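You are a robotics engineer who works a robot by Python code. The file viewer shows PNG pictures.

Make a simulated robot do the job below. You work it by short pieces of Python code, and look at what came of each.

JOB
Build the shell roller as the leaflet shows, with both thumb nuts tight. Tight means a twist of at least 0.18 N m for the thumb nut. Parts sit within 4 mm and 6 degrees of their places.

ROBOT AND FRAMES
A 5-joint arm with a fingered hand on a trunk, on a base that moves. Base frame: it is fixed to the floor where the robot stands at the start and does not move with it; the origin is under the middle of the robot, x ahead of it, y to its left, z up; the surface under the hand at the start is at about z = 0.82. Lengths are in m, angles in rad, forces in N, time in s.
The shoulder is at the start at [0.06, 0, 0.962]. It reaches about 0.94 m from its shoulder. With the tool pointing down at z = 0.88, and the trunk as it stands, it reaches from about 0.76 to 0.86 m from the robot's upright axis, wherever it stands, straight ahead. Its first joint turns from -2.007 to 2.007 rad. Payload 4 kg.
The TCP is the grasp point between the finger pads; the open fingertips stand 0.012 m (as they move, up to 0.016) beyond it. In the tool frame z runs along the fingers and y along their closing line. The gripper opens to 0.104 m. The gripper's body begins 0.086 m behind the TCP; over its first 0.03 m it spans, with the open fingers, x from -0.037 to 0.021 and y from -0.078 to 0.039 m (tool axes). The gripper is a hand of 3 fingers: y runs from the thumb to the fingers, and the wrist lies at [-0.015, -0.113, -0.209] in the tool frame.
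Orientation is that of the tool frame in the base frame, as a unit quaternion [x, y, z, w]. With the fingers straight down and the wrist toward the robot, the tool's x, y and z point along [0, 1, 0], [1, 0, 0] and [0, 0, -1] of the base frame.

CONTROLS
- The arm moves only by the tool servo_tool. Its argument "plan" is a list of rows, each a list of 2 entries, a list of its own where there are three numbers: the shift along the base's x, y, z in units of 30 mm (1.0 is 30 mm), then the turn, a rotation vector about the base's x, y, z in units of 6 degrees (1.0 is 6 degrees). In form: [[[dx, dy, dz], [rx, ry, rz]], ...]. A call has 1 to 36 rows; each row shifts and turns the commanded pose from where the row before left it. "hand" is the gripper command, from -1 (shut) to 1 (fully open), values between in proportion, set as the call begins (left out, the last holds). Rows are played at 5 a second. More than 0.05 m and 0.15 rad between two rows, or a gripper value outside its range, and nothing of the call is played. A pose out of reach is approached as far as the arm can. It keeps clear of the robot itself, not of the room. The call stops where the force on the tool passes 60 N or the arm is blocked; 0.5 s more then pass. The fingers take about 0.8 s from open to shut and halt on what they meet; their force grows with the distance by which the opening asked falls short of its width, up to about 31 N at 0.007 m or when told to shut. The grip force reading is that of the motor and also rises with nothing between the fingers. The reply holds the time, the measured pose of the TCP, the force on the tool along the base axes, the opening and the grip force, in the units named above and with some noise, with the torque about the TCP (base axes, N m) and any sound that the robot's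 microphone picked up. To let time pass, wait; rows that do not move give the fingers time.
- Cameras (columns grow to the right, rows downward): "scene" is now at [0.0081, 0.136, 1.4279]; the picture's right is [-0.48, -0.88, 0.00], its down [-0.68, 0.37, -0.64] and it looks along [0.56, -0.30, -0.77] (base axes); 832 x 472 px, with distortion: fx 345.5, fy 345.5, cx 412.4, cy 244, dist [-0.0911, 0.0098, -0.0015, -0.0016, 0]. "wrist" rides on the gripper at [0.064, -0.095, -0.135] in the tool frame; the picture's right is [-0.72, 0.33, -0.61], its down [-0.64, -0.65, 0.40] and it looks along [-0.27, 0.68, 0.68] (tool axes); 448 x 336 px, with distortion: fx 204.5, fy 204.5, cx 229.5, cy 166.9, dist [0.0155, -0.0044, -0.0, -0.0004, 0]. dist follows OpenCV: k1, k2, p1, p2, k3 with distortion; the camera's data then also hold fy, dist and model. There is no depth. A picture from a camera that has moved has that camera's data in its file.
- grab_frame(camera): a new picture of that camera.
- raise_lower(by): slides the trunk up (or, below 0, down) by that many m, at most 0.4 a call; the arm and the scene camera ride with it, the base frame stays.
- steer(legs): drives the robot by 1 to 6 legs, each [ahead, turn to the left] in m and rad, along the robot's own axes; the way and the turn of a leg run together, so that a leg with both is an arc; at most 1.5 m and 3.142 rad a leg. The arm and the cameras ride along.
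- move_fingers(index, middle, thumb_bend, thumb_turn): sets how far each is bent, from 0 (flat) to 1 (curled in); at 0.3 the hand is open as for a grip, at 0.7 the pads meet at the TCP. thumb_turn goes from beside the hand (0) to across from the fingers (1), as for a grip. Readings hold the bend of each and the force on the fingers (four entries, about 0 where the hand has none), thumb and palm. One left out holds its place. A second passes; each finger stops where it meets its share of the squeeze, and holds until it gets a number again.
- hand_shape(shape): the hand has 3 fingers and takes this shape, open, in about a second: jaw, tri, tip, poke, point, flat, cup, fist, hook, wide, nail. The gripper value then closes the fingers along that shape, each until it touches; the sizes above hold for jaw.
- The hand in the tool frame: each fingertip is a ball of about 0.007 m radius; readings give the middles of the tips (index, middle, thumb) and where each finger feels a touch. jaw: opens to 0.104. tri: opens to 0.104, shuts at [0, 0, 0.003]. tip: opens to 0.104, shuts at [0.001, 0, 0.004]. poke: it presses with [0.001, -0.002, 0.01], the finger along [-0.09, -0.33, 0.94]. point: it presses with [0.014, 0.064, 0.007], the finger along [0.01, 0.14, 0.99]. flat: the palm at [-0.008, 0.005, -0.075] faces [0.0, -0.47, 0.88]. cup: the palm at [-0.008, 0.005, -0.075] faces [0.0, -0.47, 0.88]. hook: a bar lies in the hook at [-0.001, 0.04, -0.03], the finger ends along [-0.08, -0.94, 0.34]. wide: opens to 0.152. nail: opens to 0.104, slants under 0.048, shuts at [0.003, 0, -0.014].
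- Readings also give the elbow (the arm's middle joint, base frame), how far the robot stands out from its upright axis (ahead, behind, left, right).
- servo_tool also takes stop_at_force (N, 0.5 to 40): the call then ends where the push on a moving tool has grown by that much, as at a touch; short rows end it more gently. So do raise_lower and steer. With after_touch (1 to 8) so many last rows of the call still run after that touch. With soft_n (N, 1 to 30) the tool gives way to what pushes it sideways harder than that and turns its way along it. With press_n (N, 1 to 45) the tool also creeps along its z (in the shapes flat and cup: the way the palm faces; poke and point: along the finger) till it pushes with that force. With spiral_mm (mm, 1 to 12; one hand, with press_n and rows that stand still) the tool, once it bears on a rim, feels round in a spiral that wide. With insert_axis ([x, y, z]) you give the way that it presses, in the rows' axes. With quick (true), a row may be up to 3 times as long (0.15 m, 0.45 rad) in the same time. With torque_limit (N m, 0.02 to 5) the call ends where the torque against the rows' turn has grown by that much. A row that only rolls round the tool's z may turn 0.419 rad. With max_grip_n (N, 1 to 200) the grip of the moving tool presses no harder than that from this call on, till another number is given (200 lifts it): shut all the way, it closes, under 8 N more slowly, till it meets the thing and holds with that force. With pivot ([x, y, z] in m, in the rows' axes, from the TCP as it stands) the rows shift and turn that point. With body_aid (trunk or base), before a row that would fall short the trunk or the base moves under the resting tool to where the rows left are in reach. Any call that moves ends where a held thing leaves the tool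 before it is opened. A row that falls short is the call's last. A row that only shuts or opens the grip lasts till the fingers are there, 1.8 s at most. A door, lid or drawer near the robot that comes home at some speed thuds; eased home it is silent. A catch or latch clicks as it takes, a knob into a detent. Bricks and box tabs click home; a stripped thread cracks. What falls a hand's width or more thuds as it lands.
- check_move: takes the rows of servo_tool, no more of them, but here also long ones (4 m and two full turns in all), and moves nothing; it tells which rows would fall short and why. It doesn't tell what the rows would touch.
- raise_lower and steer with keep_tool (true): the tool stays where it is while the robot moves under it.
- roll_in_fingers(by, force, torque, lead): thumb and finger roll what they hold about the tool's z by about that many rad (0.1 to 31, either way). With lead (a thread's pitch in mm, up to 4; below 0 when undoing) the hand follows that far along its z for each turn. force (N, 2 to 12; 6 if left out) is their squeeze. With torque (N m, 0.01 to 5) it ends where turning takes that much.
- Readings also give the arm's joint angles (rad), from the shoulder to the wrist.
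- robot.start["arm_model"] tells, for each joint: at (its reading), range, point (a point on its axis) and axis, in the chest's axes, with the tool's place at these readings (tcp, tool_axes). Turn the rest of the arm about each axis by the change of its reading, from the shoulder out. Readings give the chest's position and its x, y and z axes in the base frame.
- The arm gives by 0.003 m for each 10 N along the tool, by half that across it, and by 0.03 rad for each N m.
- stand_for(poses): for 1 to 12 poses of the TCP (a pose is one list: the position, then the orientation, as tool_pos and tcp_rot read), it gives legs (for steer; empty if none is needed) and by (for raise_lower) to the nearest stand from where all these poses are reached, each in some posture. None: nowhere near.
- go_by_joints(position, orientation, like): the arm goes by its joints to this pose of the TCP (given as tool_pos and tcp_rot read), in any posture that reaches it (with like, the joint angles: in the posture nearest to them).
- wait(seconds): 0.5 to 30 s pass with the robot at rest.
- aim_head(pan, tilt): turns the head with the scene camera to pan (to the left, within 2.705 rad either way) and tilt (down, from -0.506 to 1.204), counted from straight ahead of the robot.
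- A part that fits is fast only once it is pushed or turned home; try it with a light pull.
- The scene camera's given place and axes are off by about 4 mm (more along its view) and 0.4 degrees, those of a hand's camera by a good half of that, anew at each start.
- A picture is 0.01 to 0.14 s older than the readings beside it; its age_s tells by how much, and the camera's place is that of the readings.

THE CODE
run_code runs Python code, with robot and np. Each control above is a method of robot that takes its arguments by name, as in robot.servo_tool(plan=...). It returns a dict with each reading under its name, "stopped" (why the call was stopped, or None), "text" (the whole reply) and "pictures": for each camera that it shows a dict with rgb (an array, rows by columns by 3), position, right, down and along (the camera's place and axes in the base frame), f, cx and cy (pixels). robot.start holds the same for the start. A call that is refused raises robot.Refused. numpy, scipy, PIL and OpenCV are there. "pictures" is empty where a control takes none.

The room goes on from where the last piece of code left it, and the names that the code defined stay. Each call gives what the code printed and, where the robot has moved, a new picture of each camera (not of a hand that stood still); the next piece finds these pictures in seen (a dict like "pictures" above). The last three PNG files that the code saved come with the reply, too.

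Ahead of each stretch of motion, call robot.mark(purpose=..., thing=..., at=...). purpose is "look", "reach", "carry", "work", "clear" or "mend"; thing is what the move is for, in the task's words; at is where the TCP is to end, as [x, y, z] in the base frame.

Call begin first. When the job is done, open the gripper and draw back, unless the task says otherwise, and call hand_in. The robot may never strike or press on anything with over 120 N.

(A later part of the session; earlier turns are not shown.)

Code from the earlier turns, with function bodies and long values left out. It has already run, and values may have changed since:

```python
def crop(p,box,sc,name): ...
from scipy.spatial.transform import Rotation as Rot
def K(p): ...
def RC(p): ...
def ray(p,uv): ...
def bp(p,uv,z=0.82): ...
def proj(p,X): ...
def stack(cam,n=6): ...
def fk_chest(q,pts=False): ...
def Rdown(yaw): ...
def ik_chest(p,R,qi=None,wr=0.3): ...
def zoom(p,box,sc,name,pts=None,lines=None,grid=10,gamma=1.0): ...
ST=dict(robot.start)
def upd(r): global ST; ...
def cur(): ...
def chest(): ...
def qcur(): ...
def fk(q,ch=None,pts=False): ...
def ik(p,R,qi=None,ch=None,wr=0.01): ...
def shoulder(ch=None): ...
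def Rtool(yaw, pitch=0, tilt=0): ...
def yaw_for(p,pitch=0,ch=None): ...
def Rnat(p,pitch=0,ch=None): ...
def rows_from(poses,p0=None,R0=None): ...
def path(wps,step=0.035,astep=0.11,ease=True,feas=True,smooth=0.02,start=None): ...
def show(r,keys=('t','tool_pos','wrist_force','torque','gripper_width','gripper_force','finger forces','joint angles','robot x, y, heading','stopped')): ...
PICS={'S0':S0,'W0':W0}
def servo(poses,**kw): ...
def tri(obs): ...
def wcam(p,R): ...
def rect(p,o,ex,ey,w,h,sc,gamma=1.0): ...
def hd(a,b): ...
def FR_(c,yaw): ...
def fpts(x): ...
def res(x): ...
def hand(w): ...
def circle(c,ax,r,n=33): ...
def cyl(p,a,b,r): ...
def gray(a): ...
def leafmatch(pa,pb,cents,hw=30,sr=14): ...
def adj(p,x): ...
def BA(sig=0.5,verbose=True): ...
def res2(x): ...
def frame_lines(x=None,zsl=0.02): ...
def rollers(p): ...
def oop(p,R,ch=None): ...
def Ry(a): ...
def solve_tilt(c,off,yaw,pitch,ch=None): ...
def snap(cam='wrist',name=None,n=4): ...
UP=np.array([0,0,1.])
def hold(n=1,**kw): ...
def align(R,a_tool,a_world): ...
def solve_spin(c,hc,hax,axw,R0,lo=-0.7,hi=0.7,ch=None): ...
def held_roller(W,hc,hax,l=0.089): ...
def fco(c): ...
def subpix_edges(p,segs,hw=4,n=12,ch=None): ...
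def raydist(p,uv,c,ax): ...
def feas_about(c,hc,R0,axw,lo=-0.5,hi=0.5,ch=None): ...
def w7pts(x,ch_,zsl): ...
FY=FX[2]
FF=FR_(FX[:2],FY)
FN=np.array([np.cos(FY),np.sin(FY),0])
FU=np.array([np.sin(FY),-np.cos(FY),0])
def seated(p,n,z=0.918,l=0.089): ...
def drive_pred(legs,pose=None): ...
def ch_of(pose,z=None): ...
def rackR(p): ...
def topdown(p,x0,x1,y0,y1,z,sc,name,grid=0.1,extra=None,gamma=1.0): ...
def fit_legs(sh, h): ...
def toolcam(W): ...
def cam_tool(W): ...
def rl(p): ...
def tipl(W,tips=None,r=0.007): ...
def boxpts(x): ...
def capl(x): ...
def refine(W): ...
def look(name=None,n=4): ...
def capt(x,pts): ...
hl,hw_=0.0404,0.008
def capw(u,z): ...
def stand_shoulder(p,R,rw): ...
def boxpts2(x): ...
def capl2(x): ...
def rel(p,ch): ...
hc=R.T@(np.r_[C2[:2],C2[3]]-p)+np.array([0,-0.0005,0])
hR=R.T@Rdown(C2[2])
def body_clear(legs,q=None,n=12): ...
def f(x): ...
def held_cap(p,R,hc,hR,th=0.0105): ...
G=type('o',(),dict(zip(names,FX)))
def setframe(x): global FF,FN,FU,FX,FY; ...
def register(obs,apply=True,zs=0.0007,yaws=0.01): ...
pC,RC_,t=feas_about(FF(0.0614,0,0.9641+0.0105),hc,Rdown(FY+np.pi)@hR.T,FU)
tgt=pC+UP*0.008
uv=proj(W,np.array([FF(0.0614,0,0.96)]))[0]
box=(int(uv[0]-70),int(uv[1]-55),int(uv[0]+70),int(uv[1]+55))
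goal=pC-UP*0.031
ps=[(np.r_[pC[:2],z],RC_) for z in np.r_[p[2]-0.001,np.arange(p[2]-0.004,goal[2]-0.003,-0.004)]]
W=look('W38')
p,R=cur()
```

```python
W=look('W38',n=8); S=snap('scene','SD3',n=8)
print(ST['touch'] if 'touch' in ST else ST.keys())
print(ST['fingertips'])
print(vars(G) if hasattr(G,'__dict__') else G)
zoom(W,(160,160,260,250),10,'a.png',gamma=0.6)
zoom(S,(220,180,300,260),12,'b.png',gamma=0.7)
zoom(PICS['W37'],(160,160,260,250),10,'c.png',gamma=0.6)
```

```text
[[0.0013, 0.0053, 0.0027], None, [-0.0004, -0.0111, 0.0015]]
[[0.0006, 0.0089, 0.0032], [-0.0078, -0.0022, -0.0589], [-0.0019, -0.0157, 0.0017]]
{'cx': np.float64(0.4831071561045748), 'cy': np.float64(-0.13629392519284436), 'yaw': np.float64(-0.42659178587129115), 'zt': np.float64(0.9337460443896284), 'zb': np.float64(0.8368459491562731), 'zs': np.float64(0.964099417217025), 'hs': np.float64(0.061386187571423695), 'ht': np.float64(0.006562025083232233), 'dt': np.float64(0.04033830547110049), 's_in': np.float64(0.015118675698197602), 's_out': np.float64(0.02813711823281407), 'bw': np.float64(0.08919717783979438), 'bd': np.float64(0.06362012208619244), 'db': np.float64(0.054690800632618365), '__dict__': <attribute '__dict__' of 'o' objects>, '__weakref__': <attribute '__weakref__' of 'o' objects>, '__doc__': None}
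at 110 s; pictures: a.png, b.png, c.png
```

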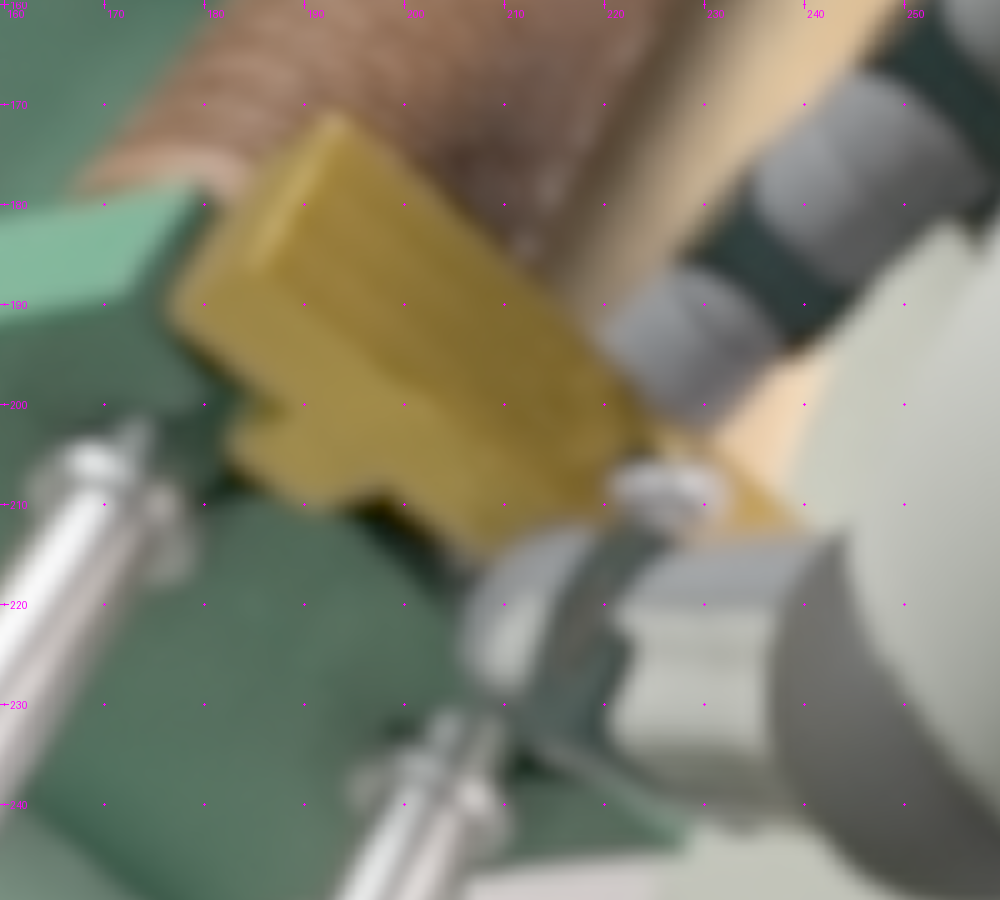

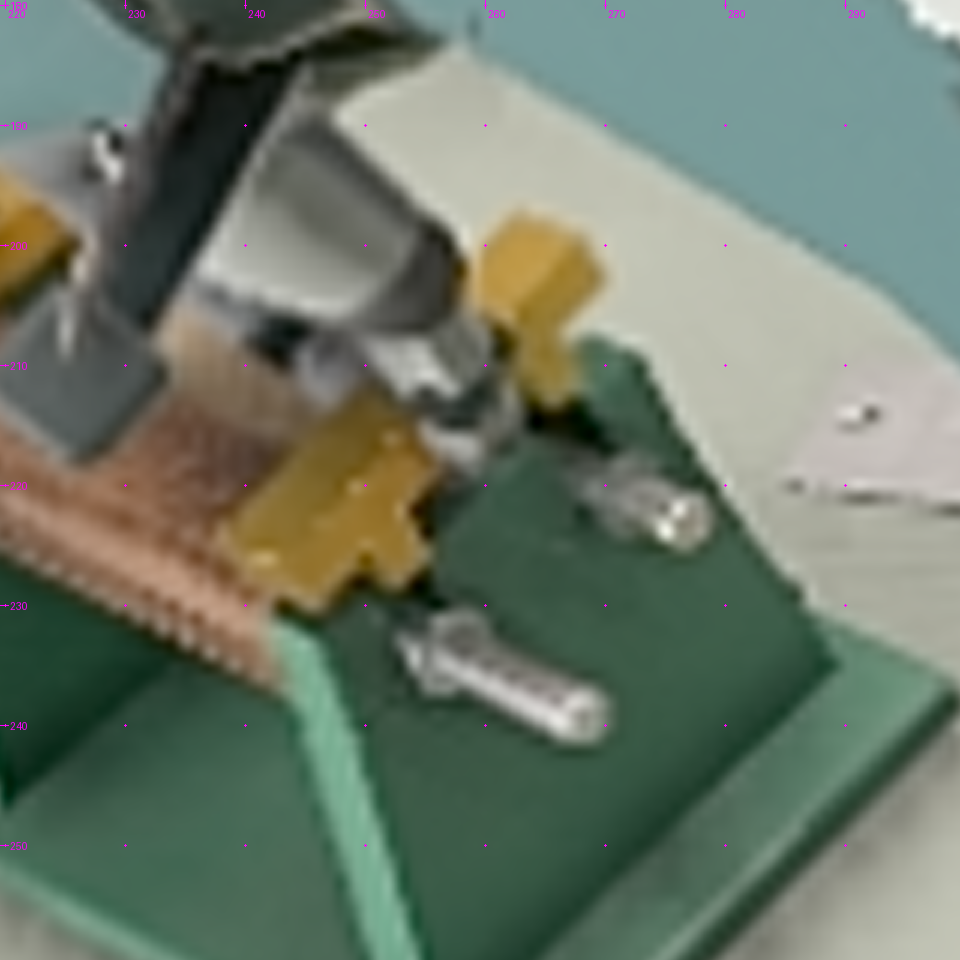

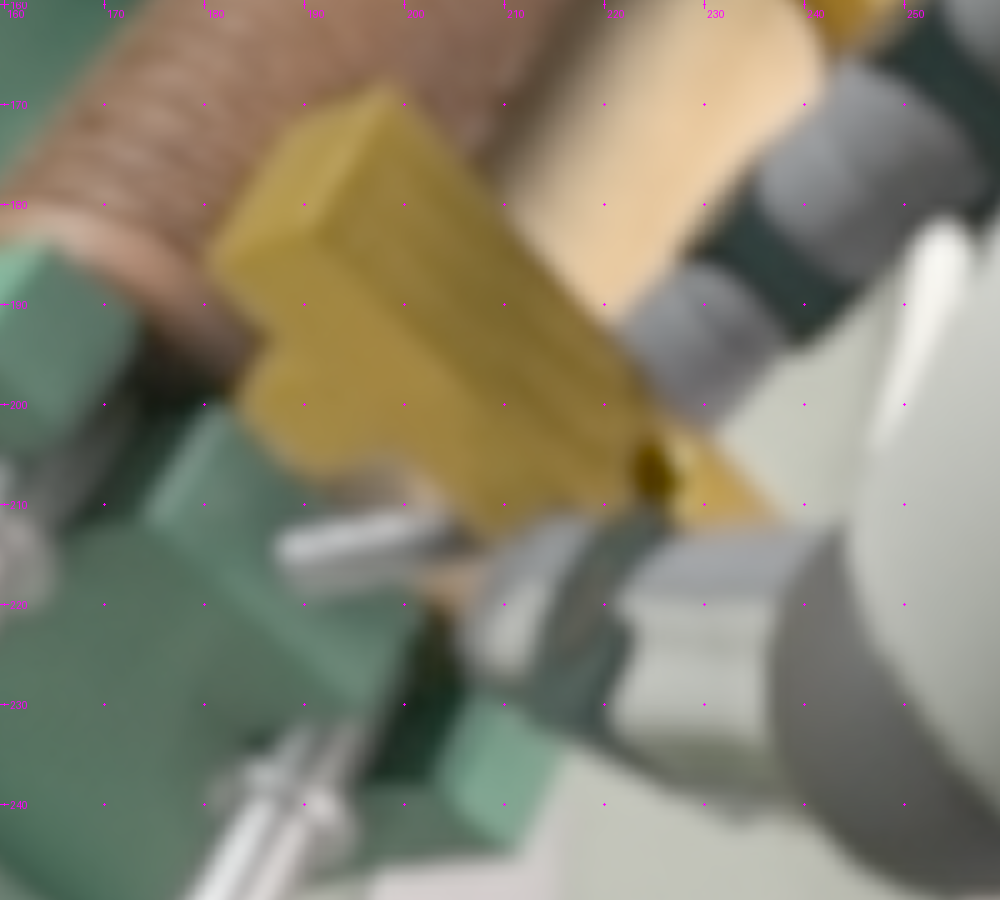

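```python
from scipy.optimize import least_squares
print(hw_,hl)
def capfit(W,obs,x0=None):
    # cap frame: origin hole top, x along FU, y along FN, z up
    def f(x):
        Rm=np.c_[FU,FN,UP]@Rot.from_rotvec(x[3:6]).as_matrix(); o=FF(*x[:3])
        P=np.array([o+Rm@np.array(a) for a,_ in obs])
        return np.r_[(proj(W,P)-np.array([b for _,b in obs])).ravel()/0.5,(x[0]-0.0614)/0.001,x[1]/0.001,x[4]/0.02]
    r=least_squares(f,[0.0614,0,0.96,0,0,0],x_scale=0.001); print(np.round(r.x[:3],4),np.round(np.degrees(r.x[3:]),1),np.round(r.fun*0.5,1)); return r.x
x37=capfit(PICS['W37'],[((-hw_,-hl,0),(198.2,168)),((hw_,-hl,0),(191,184.3)),((hw_,-hl,-0.0105),(180.5,186.5)),((0,0,0),(224.8,207.8))])
x38=capfit(W,[((-hw_,-hl,0),(193.2,170.7)),((hw_,-hl,0),(185.3,187.5)),((hw_,-hl,-0.0105),(176,190)),((0,0,0),(224,208.8))])
def on_plane(W,uv,o,nrm):
    d=ray(W,uv); c=np.array(W['position']); return c+d*((o-c)@nrm)/(d@nrm)
for W_,x,pts in [(PICS['W37'],x37,[(183.3,200),(192,207.3),(187,194),(199,205.3)]),(W,x38,[(182,204.5),(191,211.3),(187.5,200),(197,209)])]:
    Rm=np.c_[FU,FN,UP]@Rot.from_rotvec(x[3:6]).as_matrix(); o=FF(*x[:3])
    for uv in pts:
        X=on_plane(W_,uv,o+Rm[:,0]*hw_,Rm[:,0]); print(np.round(Rm.T@(X-o)*1000,1),np.round(fco(X),4))
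```

```text
0.008 0.0404
[ 0.0602 -0.002   0.9804] [-4.3 -0.7  4.4] [ 0.7  0.4 -0.6 -0.1  0.1  0.1 -0.   0.1 -0.6 -1.  -0.3]
[ 0.0611 -0.0014  0.9579] [ 1.2 -0.1  5.8] [ 0.3  0.3 -0.4 -0.2  0.4  0.3 -0.2 -0.1 -0.1 -0.7 -0. ]
Traceback (most recent call last):
  File "code75", line 17, in <module>
    X=on_plane(W_,uv,o+Rm[:,0]*hw_,Rm[:,0]); print(np.round(Rm.T@(X-o)*1000,1),np.round(fco(X),4))
                                                            ~~~~^^~~~~
ValueError: matmul: Input operand 1 has a mismatch in its core dimension 0, with gufunc signature (n?,k),(k,m?)->(n?,m?) (size 1 is different from 3)
at 110 s; pictures: none, as the robot has not moved
```

```python
def on_plane(W,uv,o,nrm):
    d=np.ravel(ray(W,uv)); c=np.array(W['position']); return c+d*((o-c)@nrm)/(d@nrm)
for W_,x,pts in [(PICS['W37'],x37,[(183.3,200),(192,207.3),(187,194),(199,205.3)]),(W,x38,[(182,204.5),(191,211.3),(187.5,200),(197,209)])]:
    Rm=np.c_[FU,FN,UP]@Rot.from_rotvec(x[3:6]).as_matrix(); o=FF(*x[:3])
    for uv in pts:
        X=on_plane(W_,uv,o+Rm[:,0]*hw_,Rm[:,0]); print(np.round(Rm.T@(X-o)*1000,1),np.round(fco(X),4))
def caplines(x,tn=(0.016,0.027),tz=0.0195):
    Rm=np.c_[FU,FN,UP]@Rot.from_rotvec(x[3:6]).as_matrix(); o=FF(*x[:3]); T=lambda P:o+np.array(P)@Rm.T
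    prof=[(-hl,0),(hl,0),(hl,-0.0105),(tn[1],-0.0105),(tn[1],-tz),(tn[0],-tz),(tn[0],-0.0105),(-tn[0],-0.0105),(-tn[0],-tz),(-tn[1],-tz),(-tn[1],-0.0105),(-hl,-0.0105),(-hl,0)]
    return [T([(hw_,a,b) for a,b in prof]),T([(hw_,-hl,0),(-hw_,-hl,0),(-hw_,hl,0),(hw_,hl,0)])]
zoom(S,(220,180,300,260),12,'b.png',gamma=0.7,lines=frame_lines()+caplines(x38))
zoom(W,(160,160,260,250),10,'a.png',gamma=0.6,lines=caplines(x38))
```

```text
[  8.  -26.1 -21.5] [ 0.0705 -0.0289  0.9611]
[  8.  -15.9 -20.6] [ 0.0697 -0.0187  0.9612]
[  8.  -31.7 -11.7] [ 0.0708 -0.0338  0.9712]
[  8.  -17.  -11.5] [ 0.0697 -0.0191  0.9703]
[  8.  -24.8 -22.4] [ 0.0716 -0.0248  0.935 ]
[  8.  -14.6 -22.2] [ 0.0705 -0.0146  0.9354]
[  8.  -27.9 -11.5] [ 0.0719 -0.0281  0.9458]
[  8.  -15.6 -13.2] [ 0.0706 -0.0159  0.9444]
at 110 s; pictures: b.png, a.png
```

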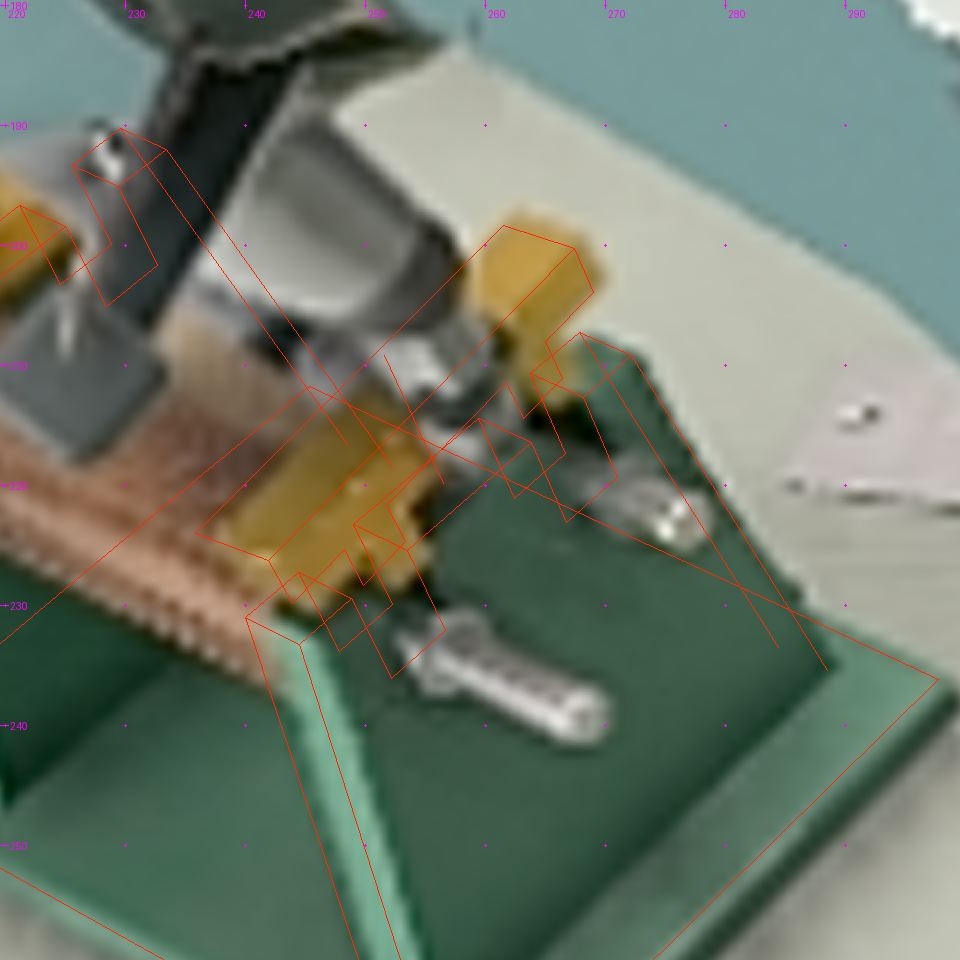

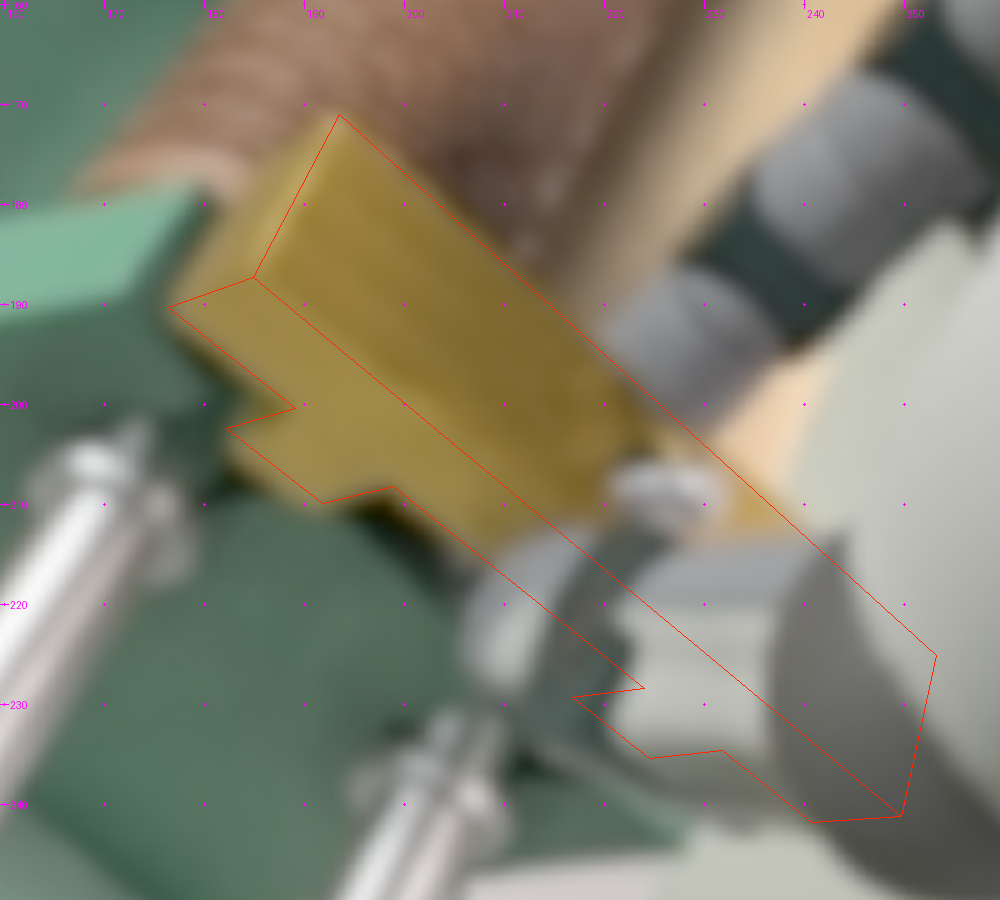

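```python
robot.mark(purpose='work',thing='second yellow cap',at=goal.tolist())
def rel(ds): return [[(np.array(d)/0.03).tolist(),[0,0,0]] for d in ds]
r=upd(robot.servo_tool(plan=rel([FU*0.0008+FN*0.0006+UP*0.0005]+[-UP*0.002]*7),stop_at_force=5)); show(r)
W=look('W39'); S=snap('scene','SD4',n=8)
p,R=cur(); print(fco(p+R@hc))
zoom(W,(160,160,260,250),10,'a.png',gamma=0.6)
zoom(S,(220,180,300,260),12,'b.png',gamma=0.7)
```

```text
t: 111.4 | tool_pos: [0.4581, -0.1863, 0.9554] | wrist_force: [-0.2, -0.2, -0.7] | torque: [0.0, 0.02, -0.01] | gripper_width: 0.013 | gripper_force: 12.3 | finger forces: [10.5, 0.0, 0.1, 0.0, 10.4, 0.0] | joint angles: [-0.96, 0.67, 0.0, 1.129, 0.0, 0.67, -0.342] | robot x, y, heading: [-0.0547, -0.7349, -0.08] | stopped: stopped in row 5: the force on the tool changed by as much as was asked; the commanded pose now lies on the row's line, as far along as the tool got
[0.0605 0.0005 0.957 ]
at 111 s; pictures: scene, wrist, a.png, b.png
```

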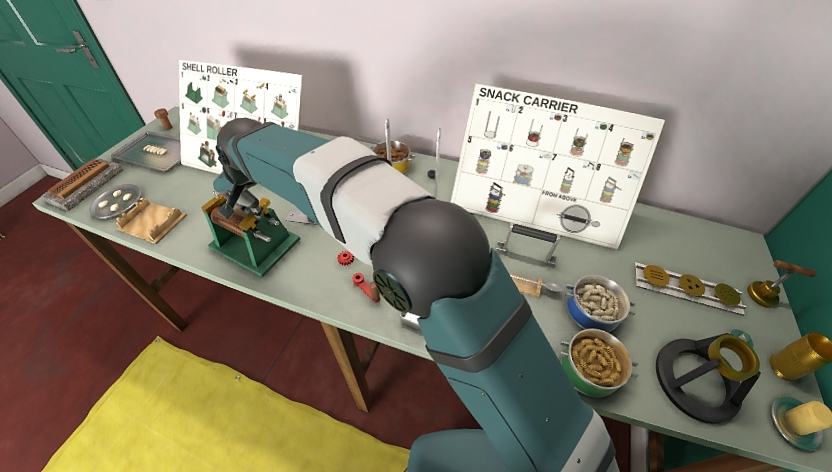

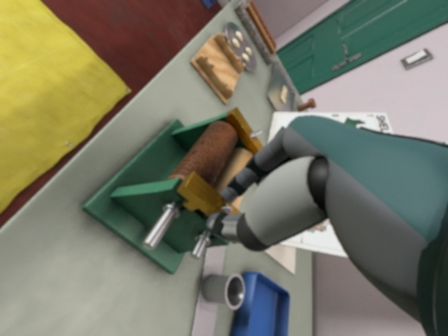

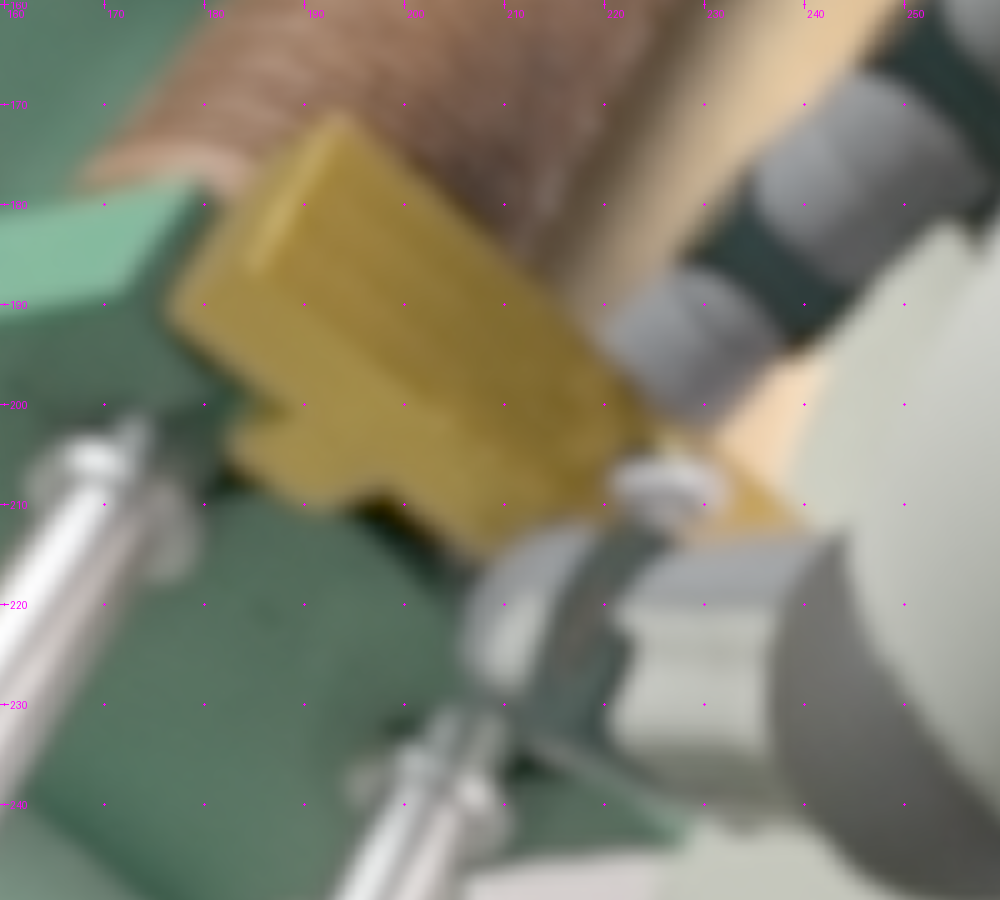

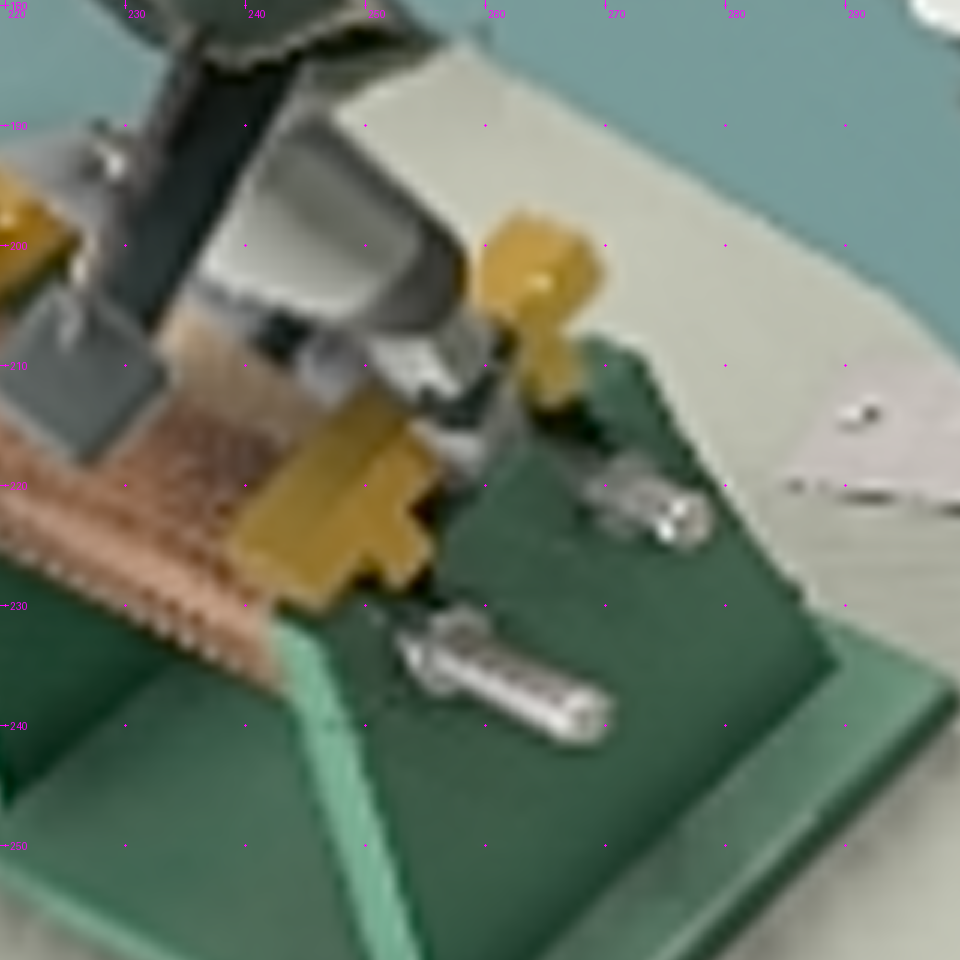

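```python
S=snap('scene','SD4',n=12)
zoom(S,(230,190,280,240),20,'b.png',gamma=0.8,grid=5)
# frame overlay with shift
def shifted(p,du,dv):
    q=dict(p); q['cx']=p['cx']+du; q['cy']=p['cy']+dv; return q
S_=shifted(S,1.3,0.4)
x=np.array([0.0612,0,0.9575,np.radians(5.5),0,np.radians(1.4)])
zoom(S_,(230,190,280,240),20,'a.png',gamma=0.8,grid=5,lines=frame_lines()+caplines(x,tn=(0.0157,0.0275),tz=0.022))
W=look('W39',n=8)
zoom(shifted(W,0,-0.8),(160,160,260,250),10,'c.png',gamma=0.6,lines=caplines(x,tn=(0.0157,0.0275),tz=0.022)+frame_lines())
```

```text
at 111 s; pictures: b.png, a.png, c.png
```

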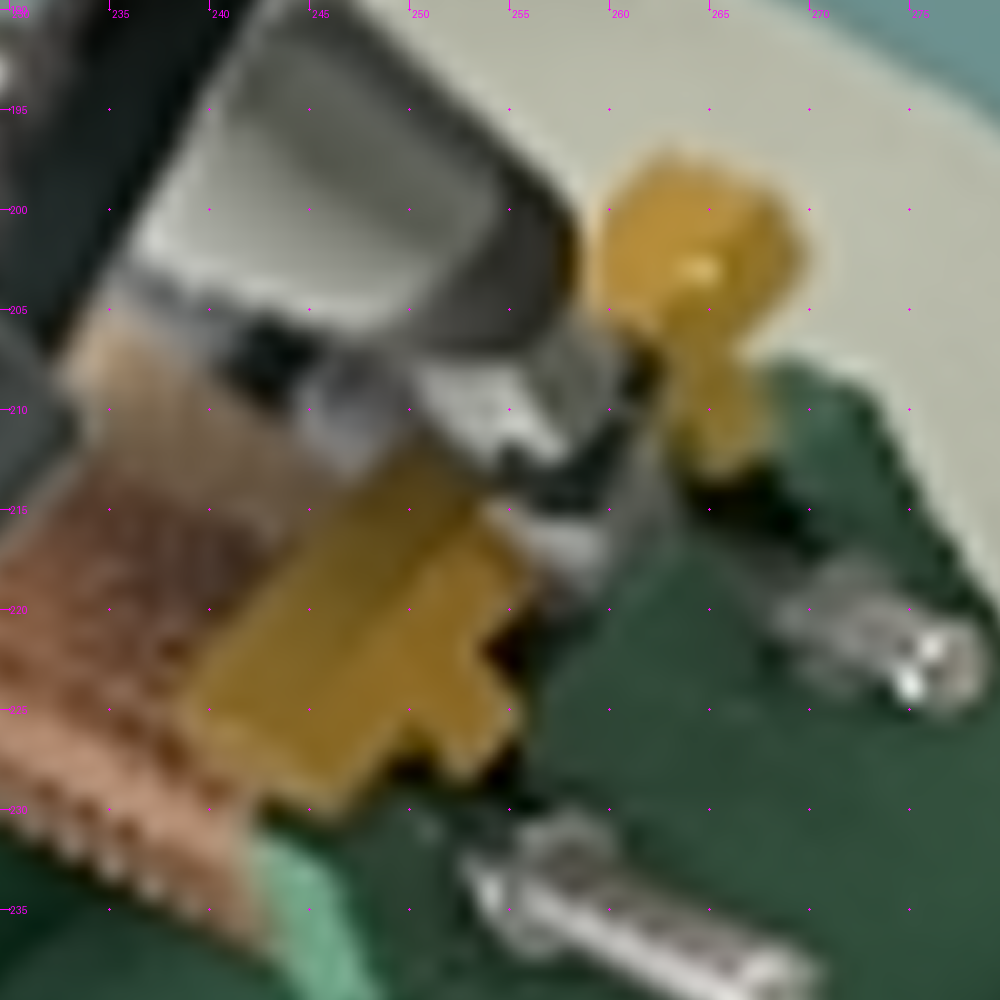

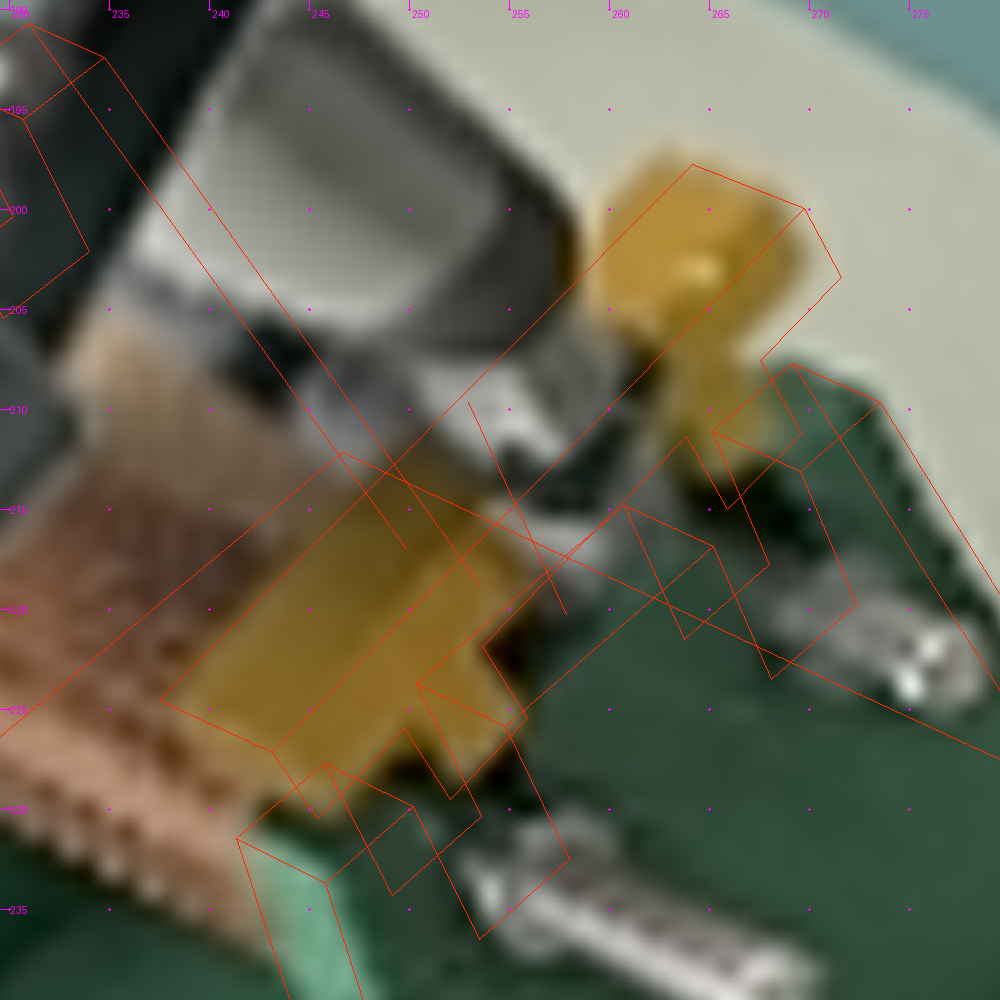

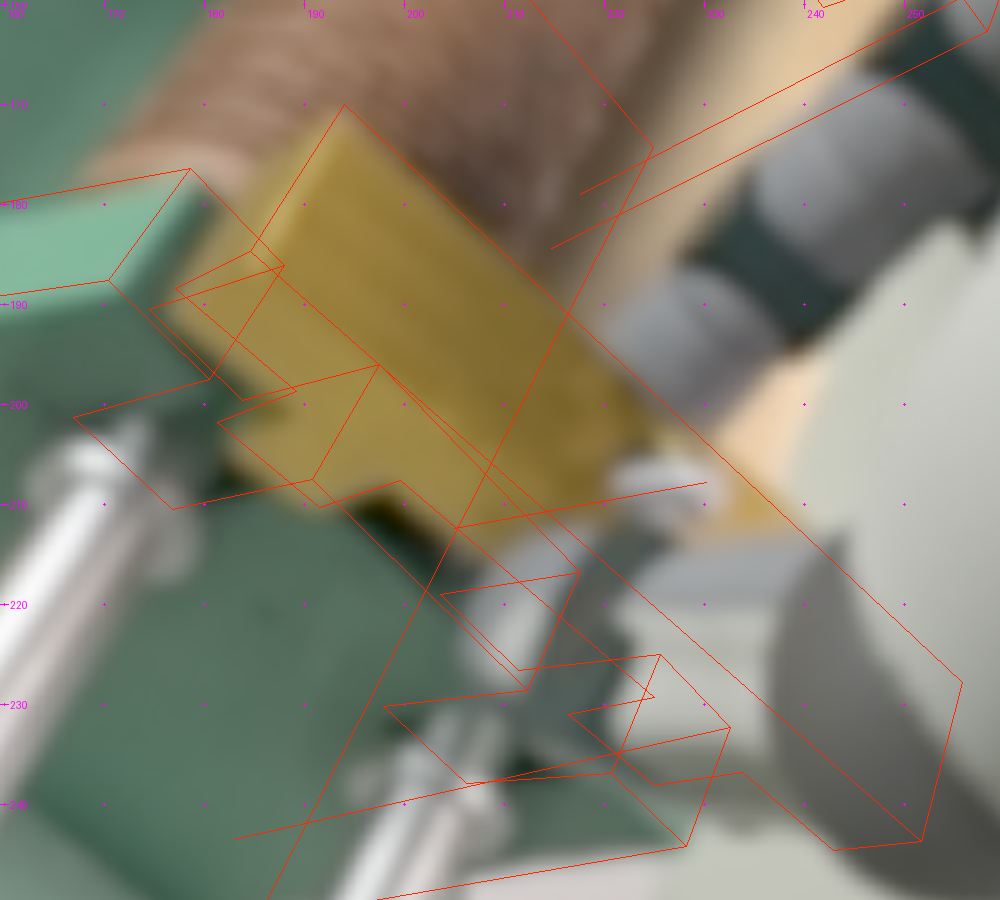

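```python
def capfit2(obs):
    def f(x):
        Rm=np.c_[FU,FN,UP]@Rot.from_rotvec(x[3:6]).as_matrix(); o=FF(*x[:3]); out=[]
        for k,(P_,lst) in enumerate(obs):
            P=np.array([o+Rm@np.array(a) for a,_ in lst])
            out+=list((proj(P_,P)+x[6+2*k:8+2*k]-np.array([b for _,b in lst])).ravel()/0.5)
        return np.r_[out,(x[0]-0.0614)/0.0007,x[1]/0.0007,x[4]/0.02,x[6:]/0.7]
    r=least_squares(f,[0.0614,0,0.96,0,0,0]+[0,0]*len(obs),x_scale=[0.001]*3+[0.01]*3+[1]*2*len(obs)); print(np.round(r.x[:3],4),np.round(np.degrees(r.x[3:6]),1),np.round(r.x[6:],1),np.round(r.fun*0.5,1))
    print('sd',np.degrees(np.sqrt(np.diag(np.linalg.inv(r.jac.T@r.jac))))[3:6]); return r.x
x=capfit2([(W,[((-hw_,-hl,0),(193.2,170.7)),((hw_,-hl,0),(185.1,187.3)),((hw_,-hl,-0.0105),(176,190)),((0,0,0),(224,208.5))]),
 (S_,[((-hw_,-hl,0),(238.2,224.3)),((hw_,-hl,-0.0105),(246.2,230.7)),((-hw_,hl,0),(263,196.8)),((hw_,hl,0),(268.3,199.3)),((hw_,hl,-0.0105),(270.1,202.5))])])
zoom(shifted(S_,*x[8:10]),(230,190,280,240),20,'a.png',gamma=0.8,grid=5,lines=caplines(x,tn=(0.0157,0.0275),tz=0.022))
zoom(shifted(W,*x[6:8]),(160,160,260,250),10,'c.png',gamma=0.6,lines=caplines(x,tn=(0.0157,0.0275),tz=0.022))
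```

```text
[ 0.0609 -0.0005  0.9584] [4.1 0.2 5.3] [-0.3 -0.5  0.  -0.3] [-0.2  0.3 -0.7 -0.3  0.5  0.4  0.6 -0.2 -0.5  0.  -0.3 -0.7 -0.1  0.6
  0.5 -0.   0.4  0.3 -0.3 -0.3  0.1 -0.2 -0.4  0.  -0.2]
sd [0.9825 1.0214 0.7902]
at 111 s; pictures: a.png, c.png
```

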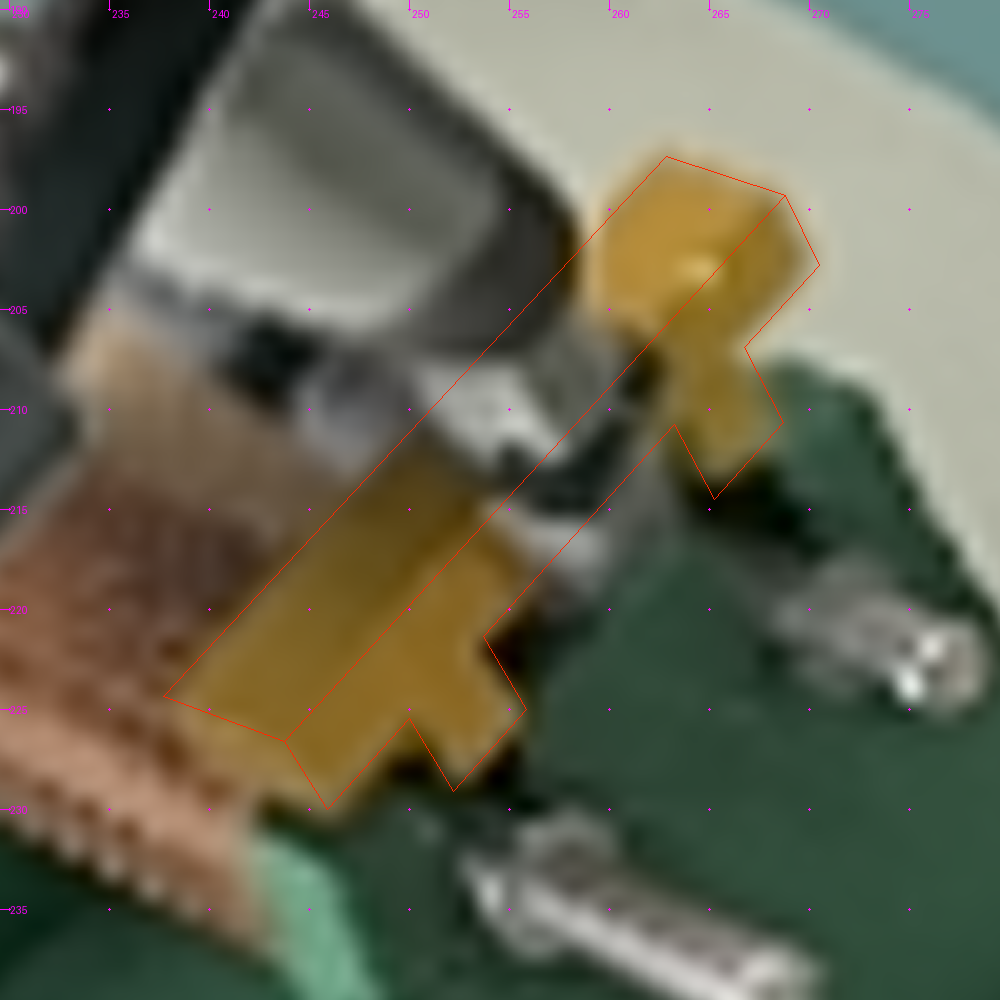

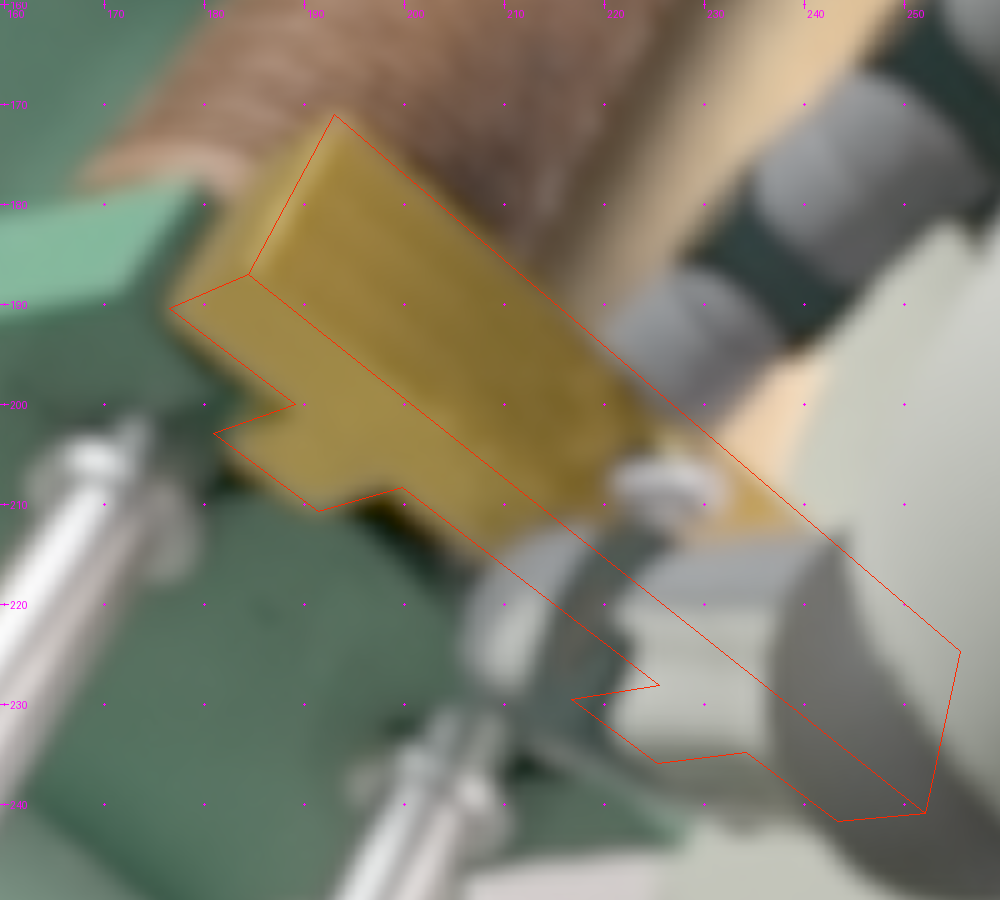

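```python
robot.mark(purpose='mend',thing='second yellow cap',at=goal.tolist())
p,R=cur()
dR=Rot.from_rotvec(np.radians(-4.1)*FU+np.radians(-5.3)*UP).as_matrix()
h0=FF(0.0610,0.0,0.957)
p1,R1,t=feas_about(h0+UP*0.002,hc,dR@R,FU); print(np.degrees(t),(p1-p)*1000)
Rh=Rot.from_rotvec(Rot.from_matrix(R1@R.T).as_rotvec()*0.5).as_matrix()@R
ps=[(p+UP*0.002,R),((p+UP*0.002+p1)/2,Rh),(p1,R1),(p1,R1)]+[(p1-UP*d,R1) for d in np.arange(0.002,0.0181,0.002)]
r=servo(ps,stop_at_force=5)
W=look('W40'); S=snap('scene','SD5',n=8)
p,R=cur(); print(fco(p+R@hc))
zoom(W,(160,160,260,250),10,'a.png',gamma=0.6)
zoom(S,(220,180,300,260),12,'b.png',gamma=0.7)
```

```text
0.017303710233415044 [-0.6229 -0.1888  2.0507]
t: 114.5 | tool_pos: [0.4565, -0.1877, 0.9435] | wrist_force: [1.2, -0.6, -1.2] | torque: [0.0, -0.01, 0.03] | gripper_width: 0.0115 | gripper_force: 11.8 | finger forces: [10.2, 0.0, 0.0, 0.0, 10.7, 0.0] | joint angles: [-0.953, 0.682, 0.0, 1.134, 0.0, 0.667, -0.227] | robot x, y, heading: [-0.0547, -0.7349, -0.08] | stopped: stopped in row 13: the force on the tool changed by as much as was asked; the commanded pose now lies on the row's line, as far along as the tool got
  err [-1.3102 -1.1623  4.4339] [ 0.0654  0.0334 -0.1206]
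[ 0.0623 -0.0002  0.946 ]
at 115 s; pictures: scene, wrist, a.png, b.png
```

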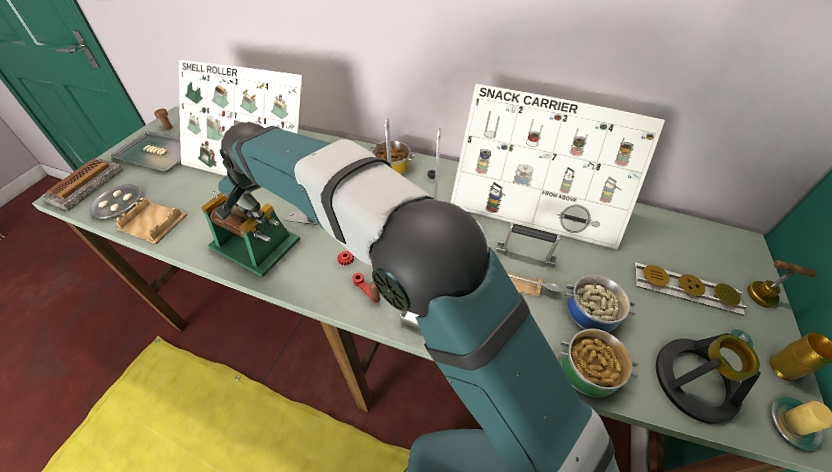

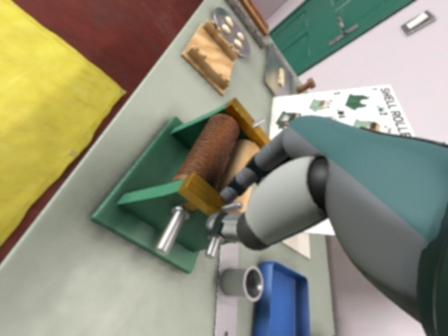

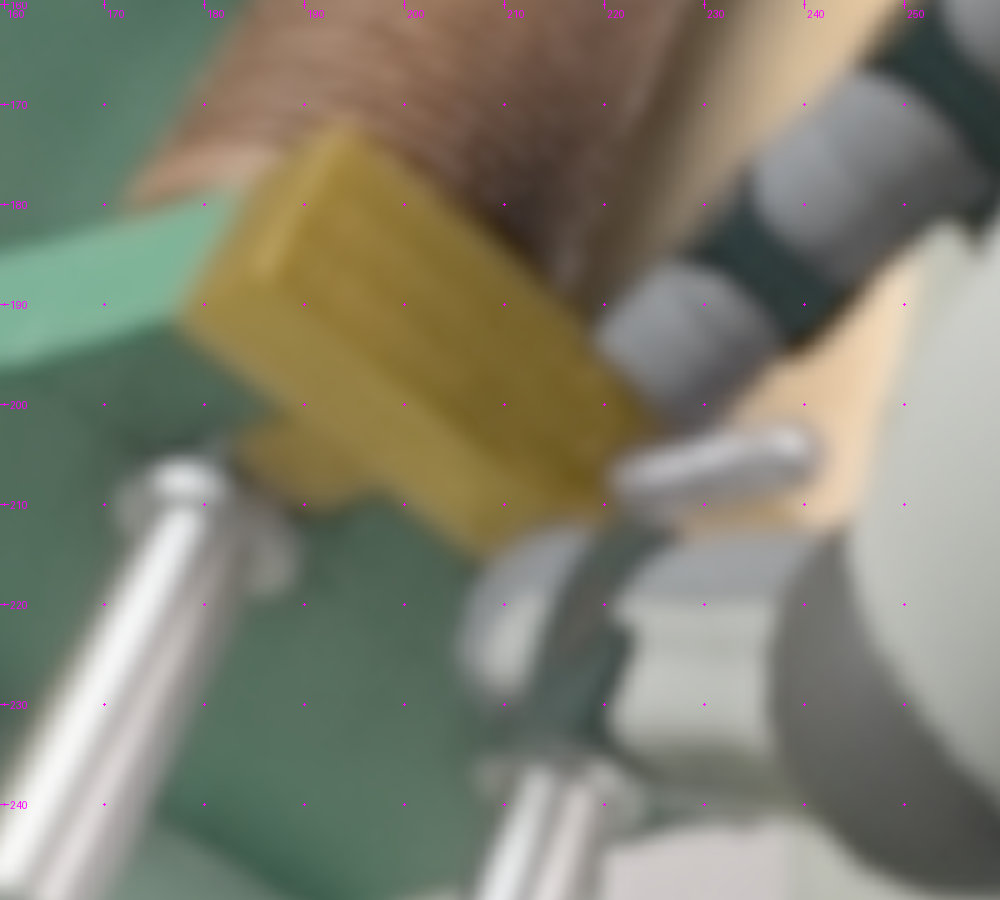

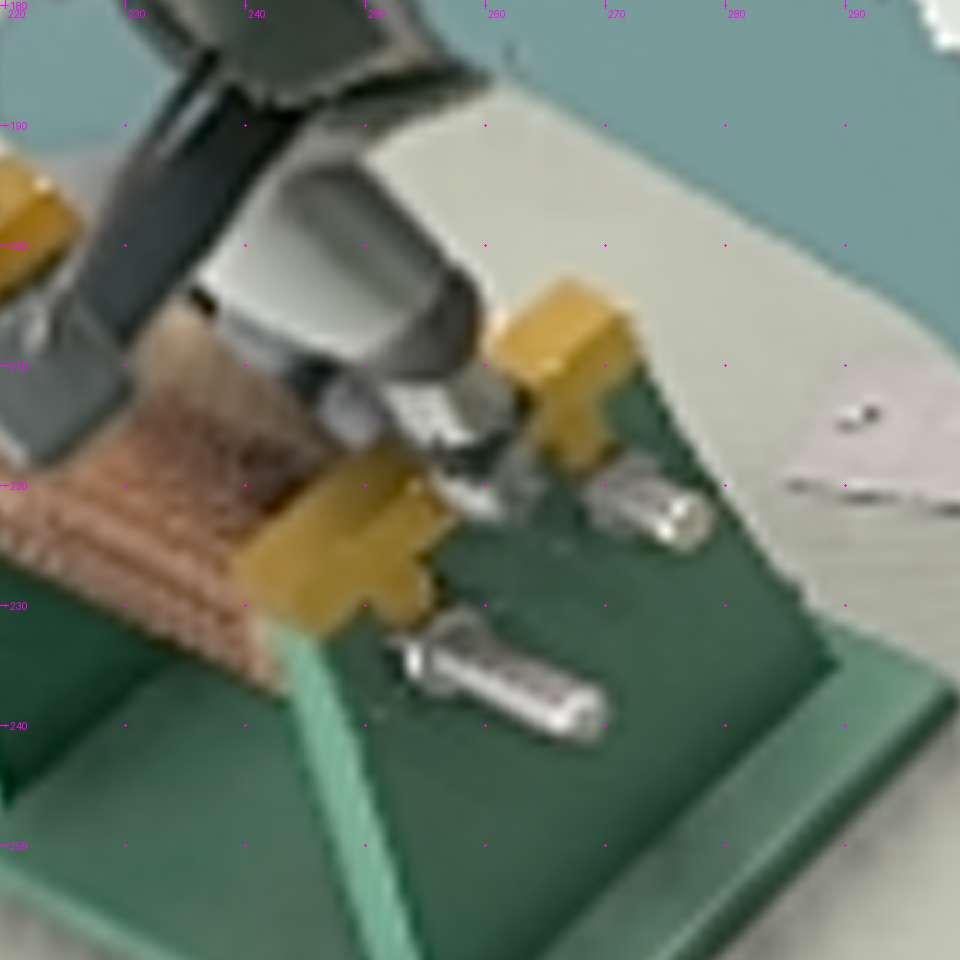

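```python
p,R=cur()
robot.mark(purpose='clear',thing='second yellow cap',at=(p+UP*0.05).tolist())
r=hold(2,hand=hand(0.03),max_grip_n=200)
H0=np.array([0.578,-0.256,0.875])
ph=H0+UP*0.075
Rh=Rnat(ph)
r=servo(path([(p+UP*0.05,R)],step=0.02))
robot.mark(purpose='reach',thing='hopper',at=(H0-UP*0.012).tolist())
p,R=cur()
r=servo(path([(np.r_[(p[:2]+ph[:2])/2,0.99],Rot.from_rotvec(Rot.from_matrix(Rh@R.T).as_rotvec()*0.5).as_matrix()@R),(ph,Rh)],step=0.025))
r=upd(robot.hand_shape(shape='jaw')); show(r)
W=look('W41'); S=snap('scene','SD6',n=8)
uv=proj(W,H0[None])[0]; print(uv)
hop=lambda c,yaw,zp=0.83:[circle(np.r_[c[:2],0.875],UP,0.0165),circle(np.r_[c[:2],zp],UP,0.0165)]+[circle(np.r_[c[:2],zp]+s*0.0614*np.array([np.sin(yaw),-np.cos(yaw),0]),UP,0.0035) for s in (-1,1)]+[np.array([np.r_[c[:2],zp]+a*0.0705*np.array([np.sin(yaw),-np.cos(yaw),0])+b*0.021*np.array([np.cos(yaw),np.sin(yaw),0]) for a,b in [(-1,-1),(1,-1),(1,1),(-1,1),(-1,-1)]])]
zoom(W,(70,120,270,320),5,'a.png',lines=hop(H0,np.radians(-5.6))+frame_lines())
```

```text
t: 115.8 | tool_pos: [0.4554, -0.1873, 0.944] | wrist_force: [0.6, 0.2, 0.9] | torque: [-0.01, -0.02, 0.0] | gripper_width: 0.0324 | gripper_force: 0.1 | finger forces: [0.0, 0.0, 0.1, 0.0, 0.1, 0.1] | joint angles: [-0.955, 0.682, 0.0, 1.136, 0.0, 0.667, -0.227] | robot x, y, heading: [-0.0547, -0.7349, -0.08] | stopped: None
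t: 117.2 | tool_pos: [0.4562, -0.1866, 0.9942] | wrist_force: [-0.3, 0.5, 0.7] | torque: [0.01, 0.01, 0.03] | gripper_width: 0.0321 | gripper_force: 0.1 | finger forces: [0.1, 0.0, 0.1, 0.0, 0.1, 0.0] | joint angles: [-0.955, 0.668, 0.0, 1.016, 0.0, 0.799, -0.227] | robot x, y, heading: [-0.0547, -0.7349, -0.08] | stopped: None
  err [-0.8719  1.0176  0.1545] [-0.0289  0.04   -0.036 ]
t: 119.8 | tool_pos: [0.5804, -0.2566, 0.9493] | wrist_force: [-0.8, -0.2, -0.2] | torque: [0.02, 0.0, 0.02] | gripper_width: 0.0321 | gripper_force: 0.0 | finger forces: [0.0, 0.1, 0.1, 0.1, 0.1, 0.0] | joint angles: [-0.756, 0.838, 0.0, 0.852, 0.0, 0.808, -0.002] | robot x, y, heading: [-0.0547, -0.7349, -0.08] | stopped: None
  err [ 2.4 -0.6 -0.7] [-0.1044  0.0485 -0.1793]
t: 120.7 | tool_pos: [0.5803, -0.2564, 0.9492] | wrist_force: [-0.2, 0.0, 0.2] | torque: [-0.04, 0.0, 0.01] | gripper_width: 0.0947 | gripper_force: 0.0 | finger forces: [0.0, 0.1, 0.0, 0.0, 0.0, 0.0] | joint angles: [-0.756, 0.838, 0.0, 0.85, 0.0, 0.808, -0.002] | robot x, y, heading: [-0.0547, -0.7349, -0.08] | stopped: None
[179.937  226.2809]
at 123 s; pictures: scene, wrist, a.png
```

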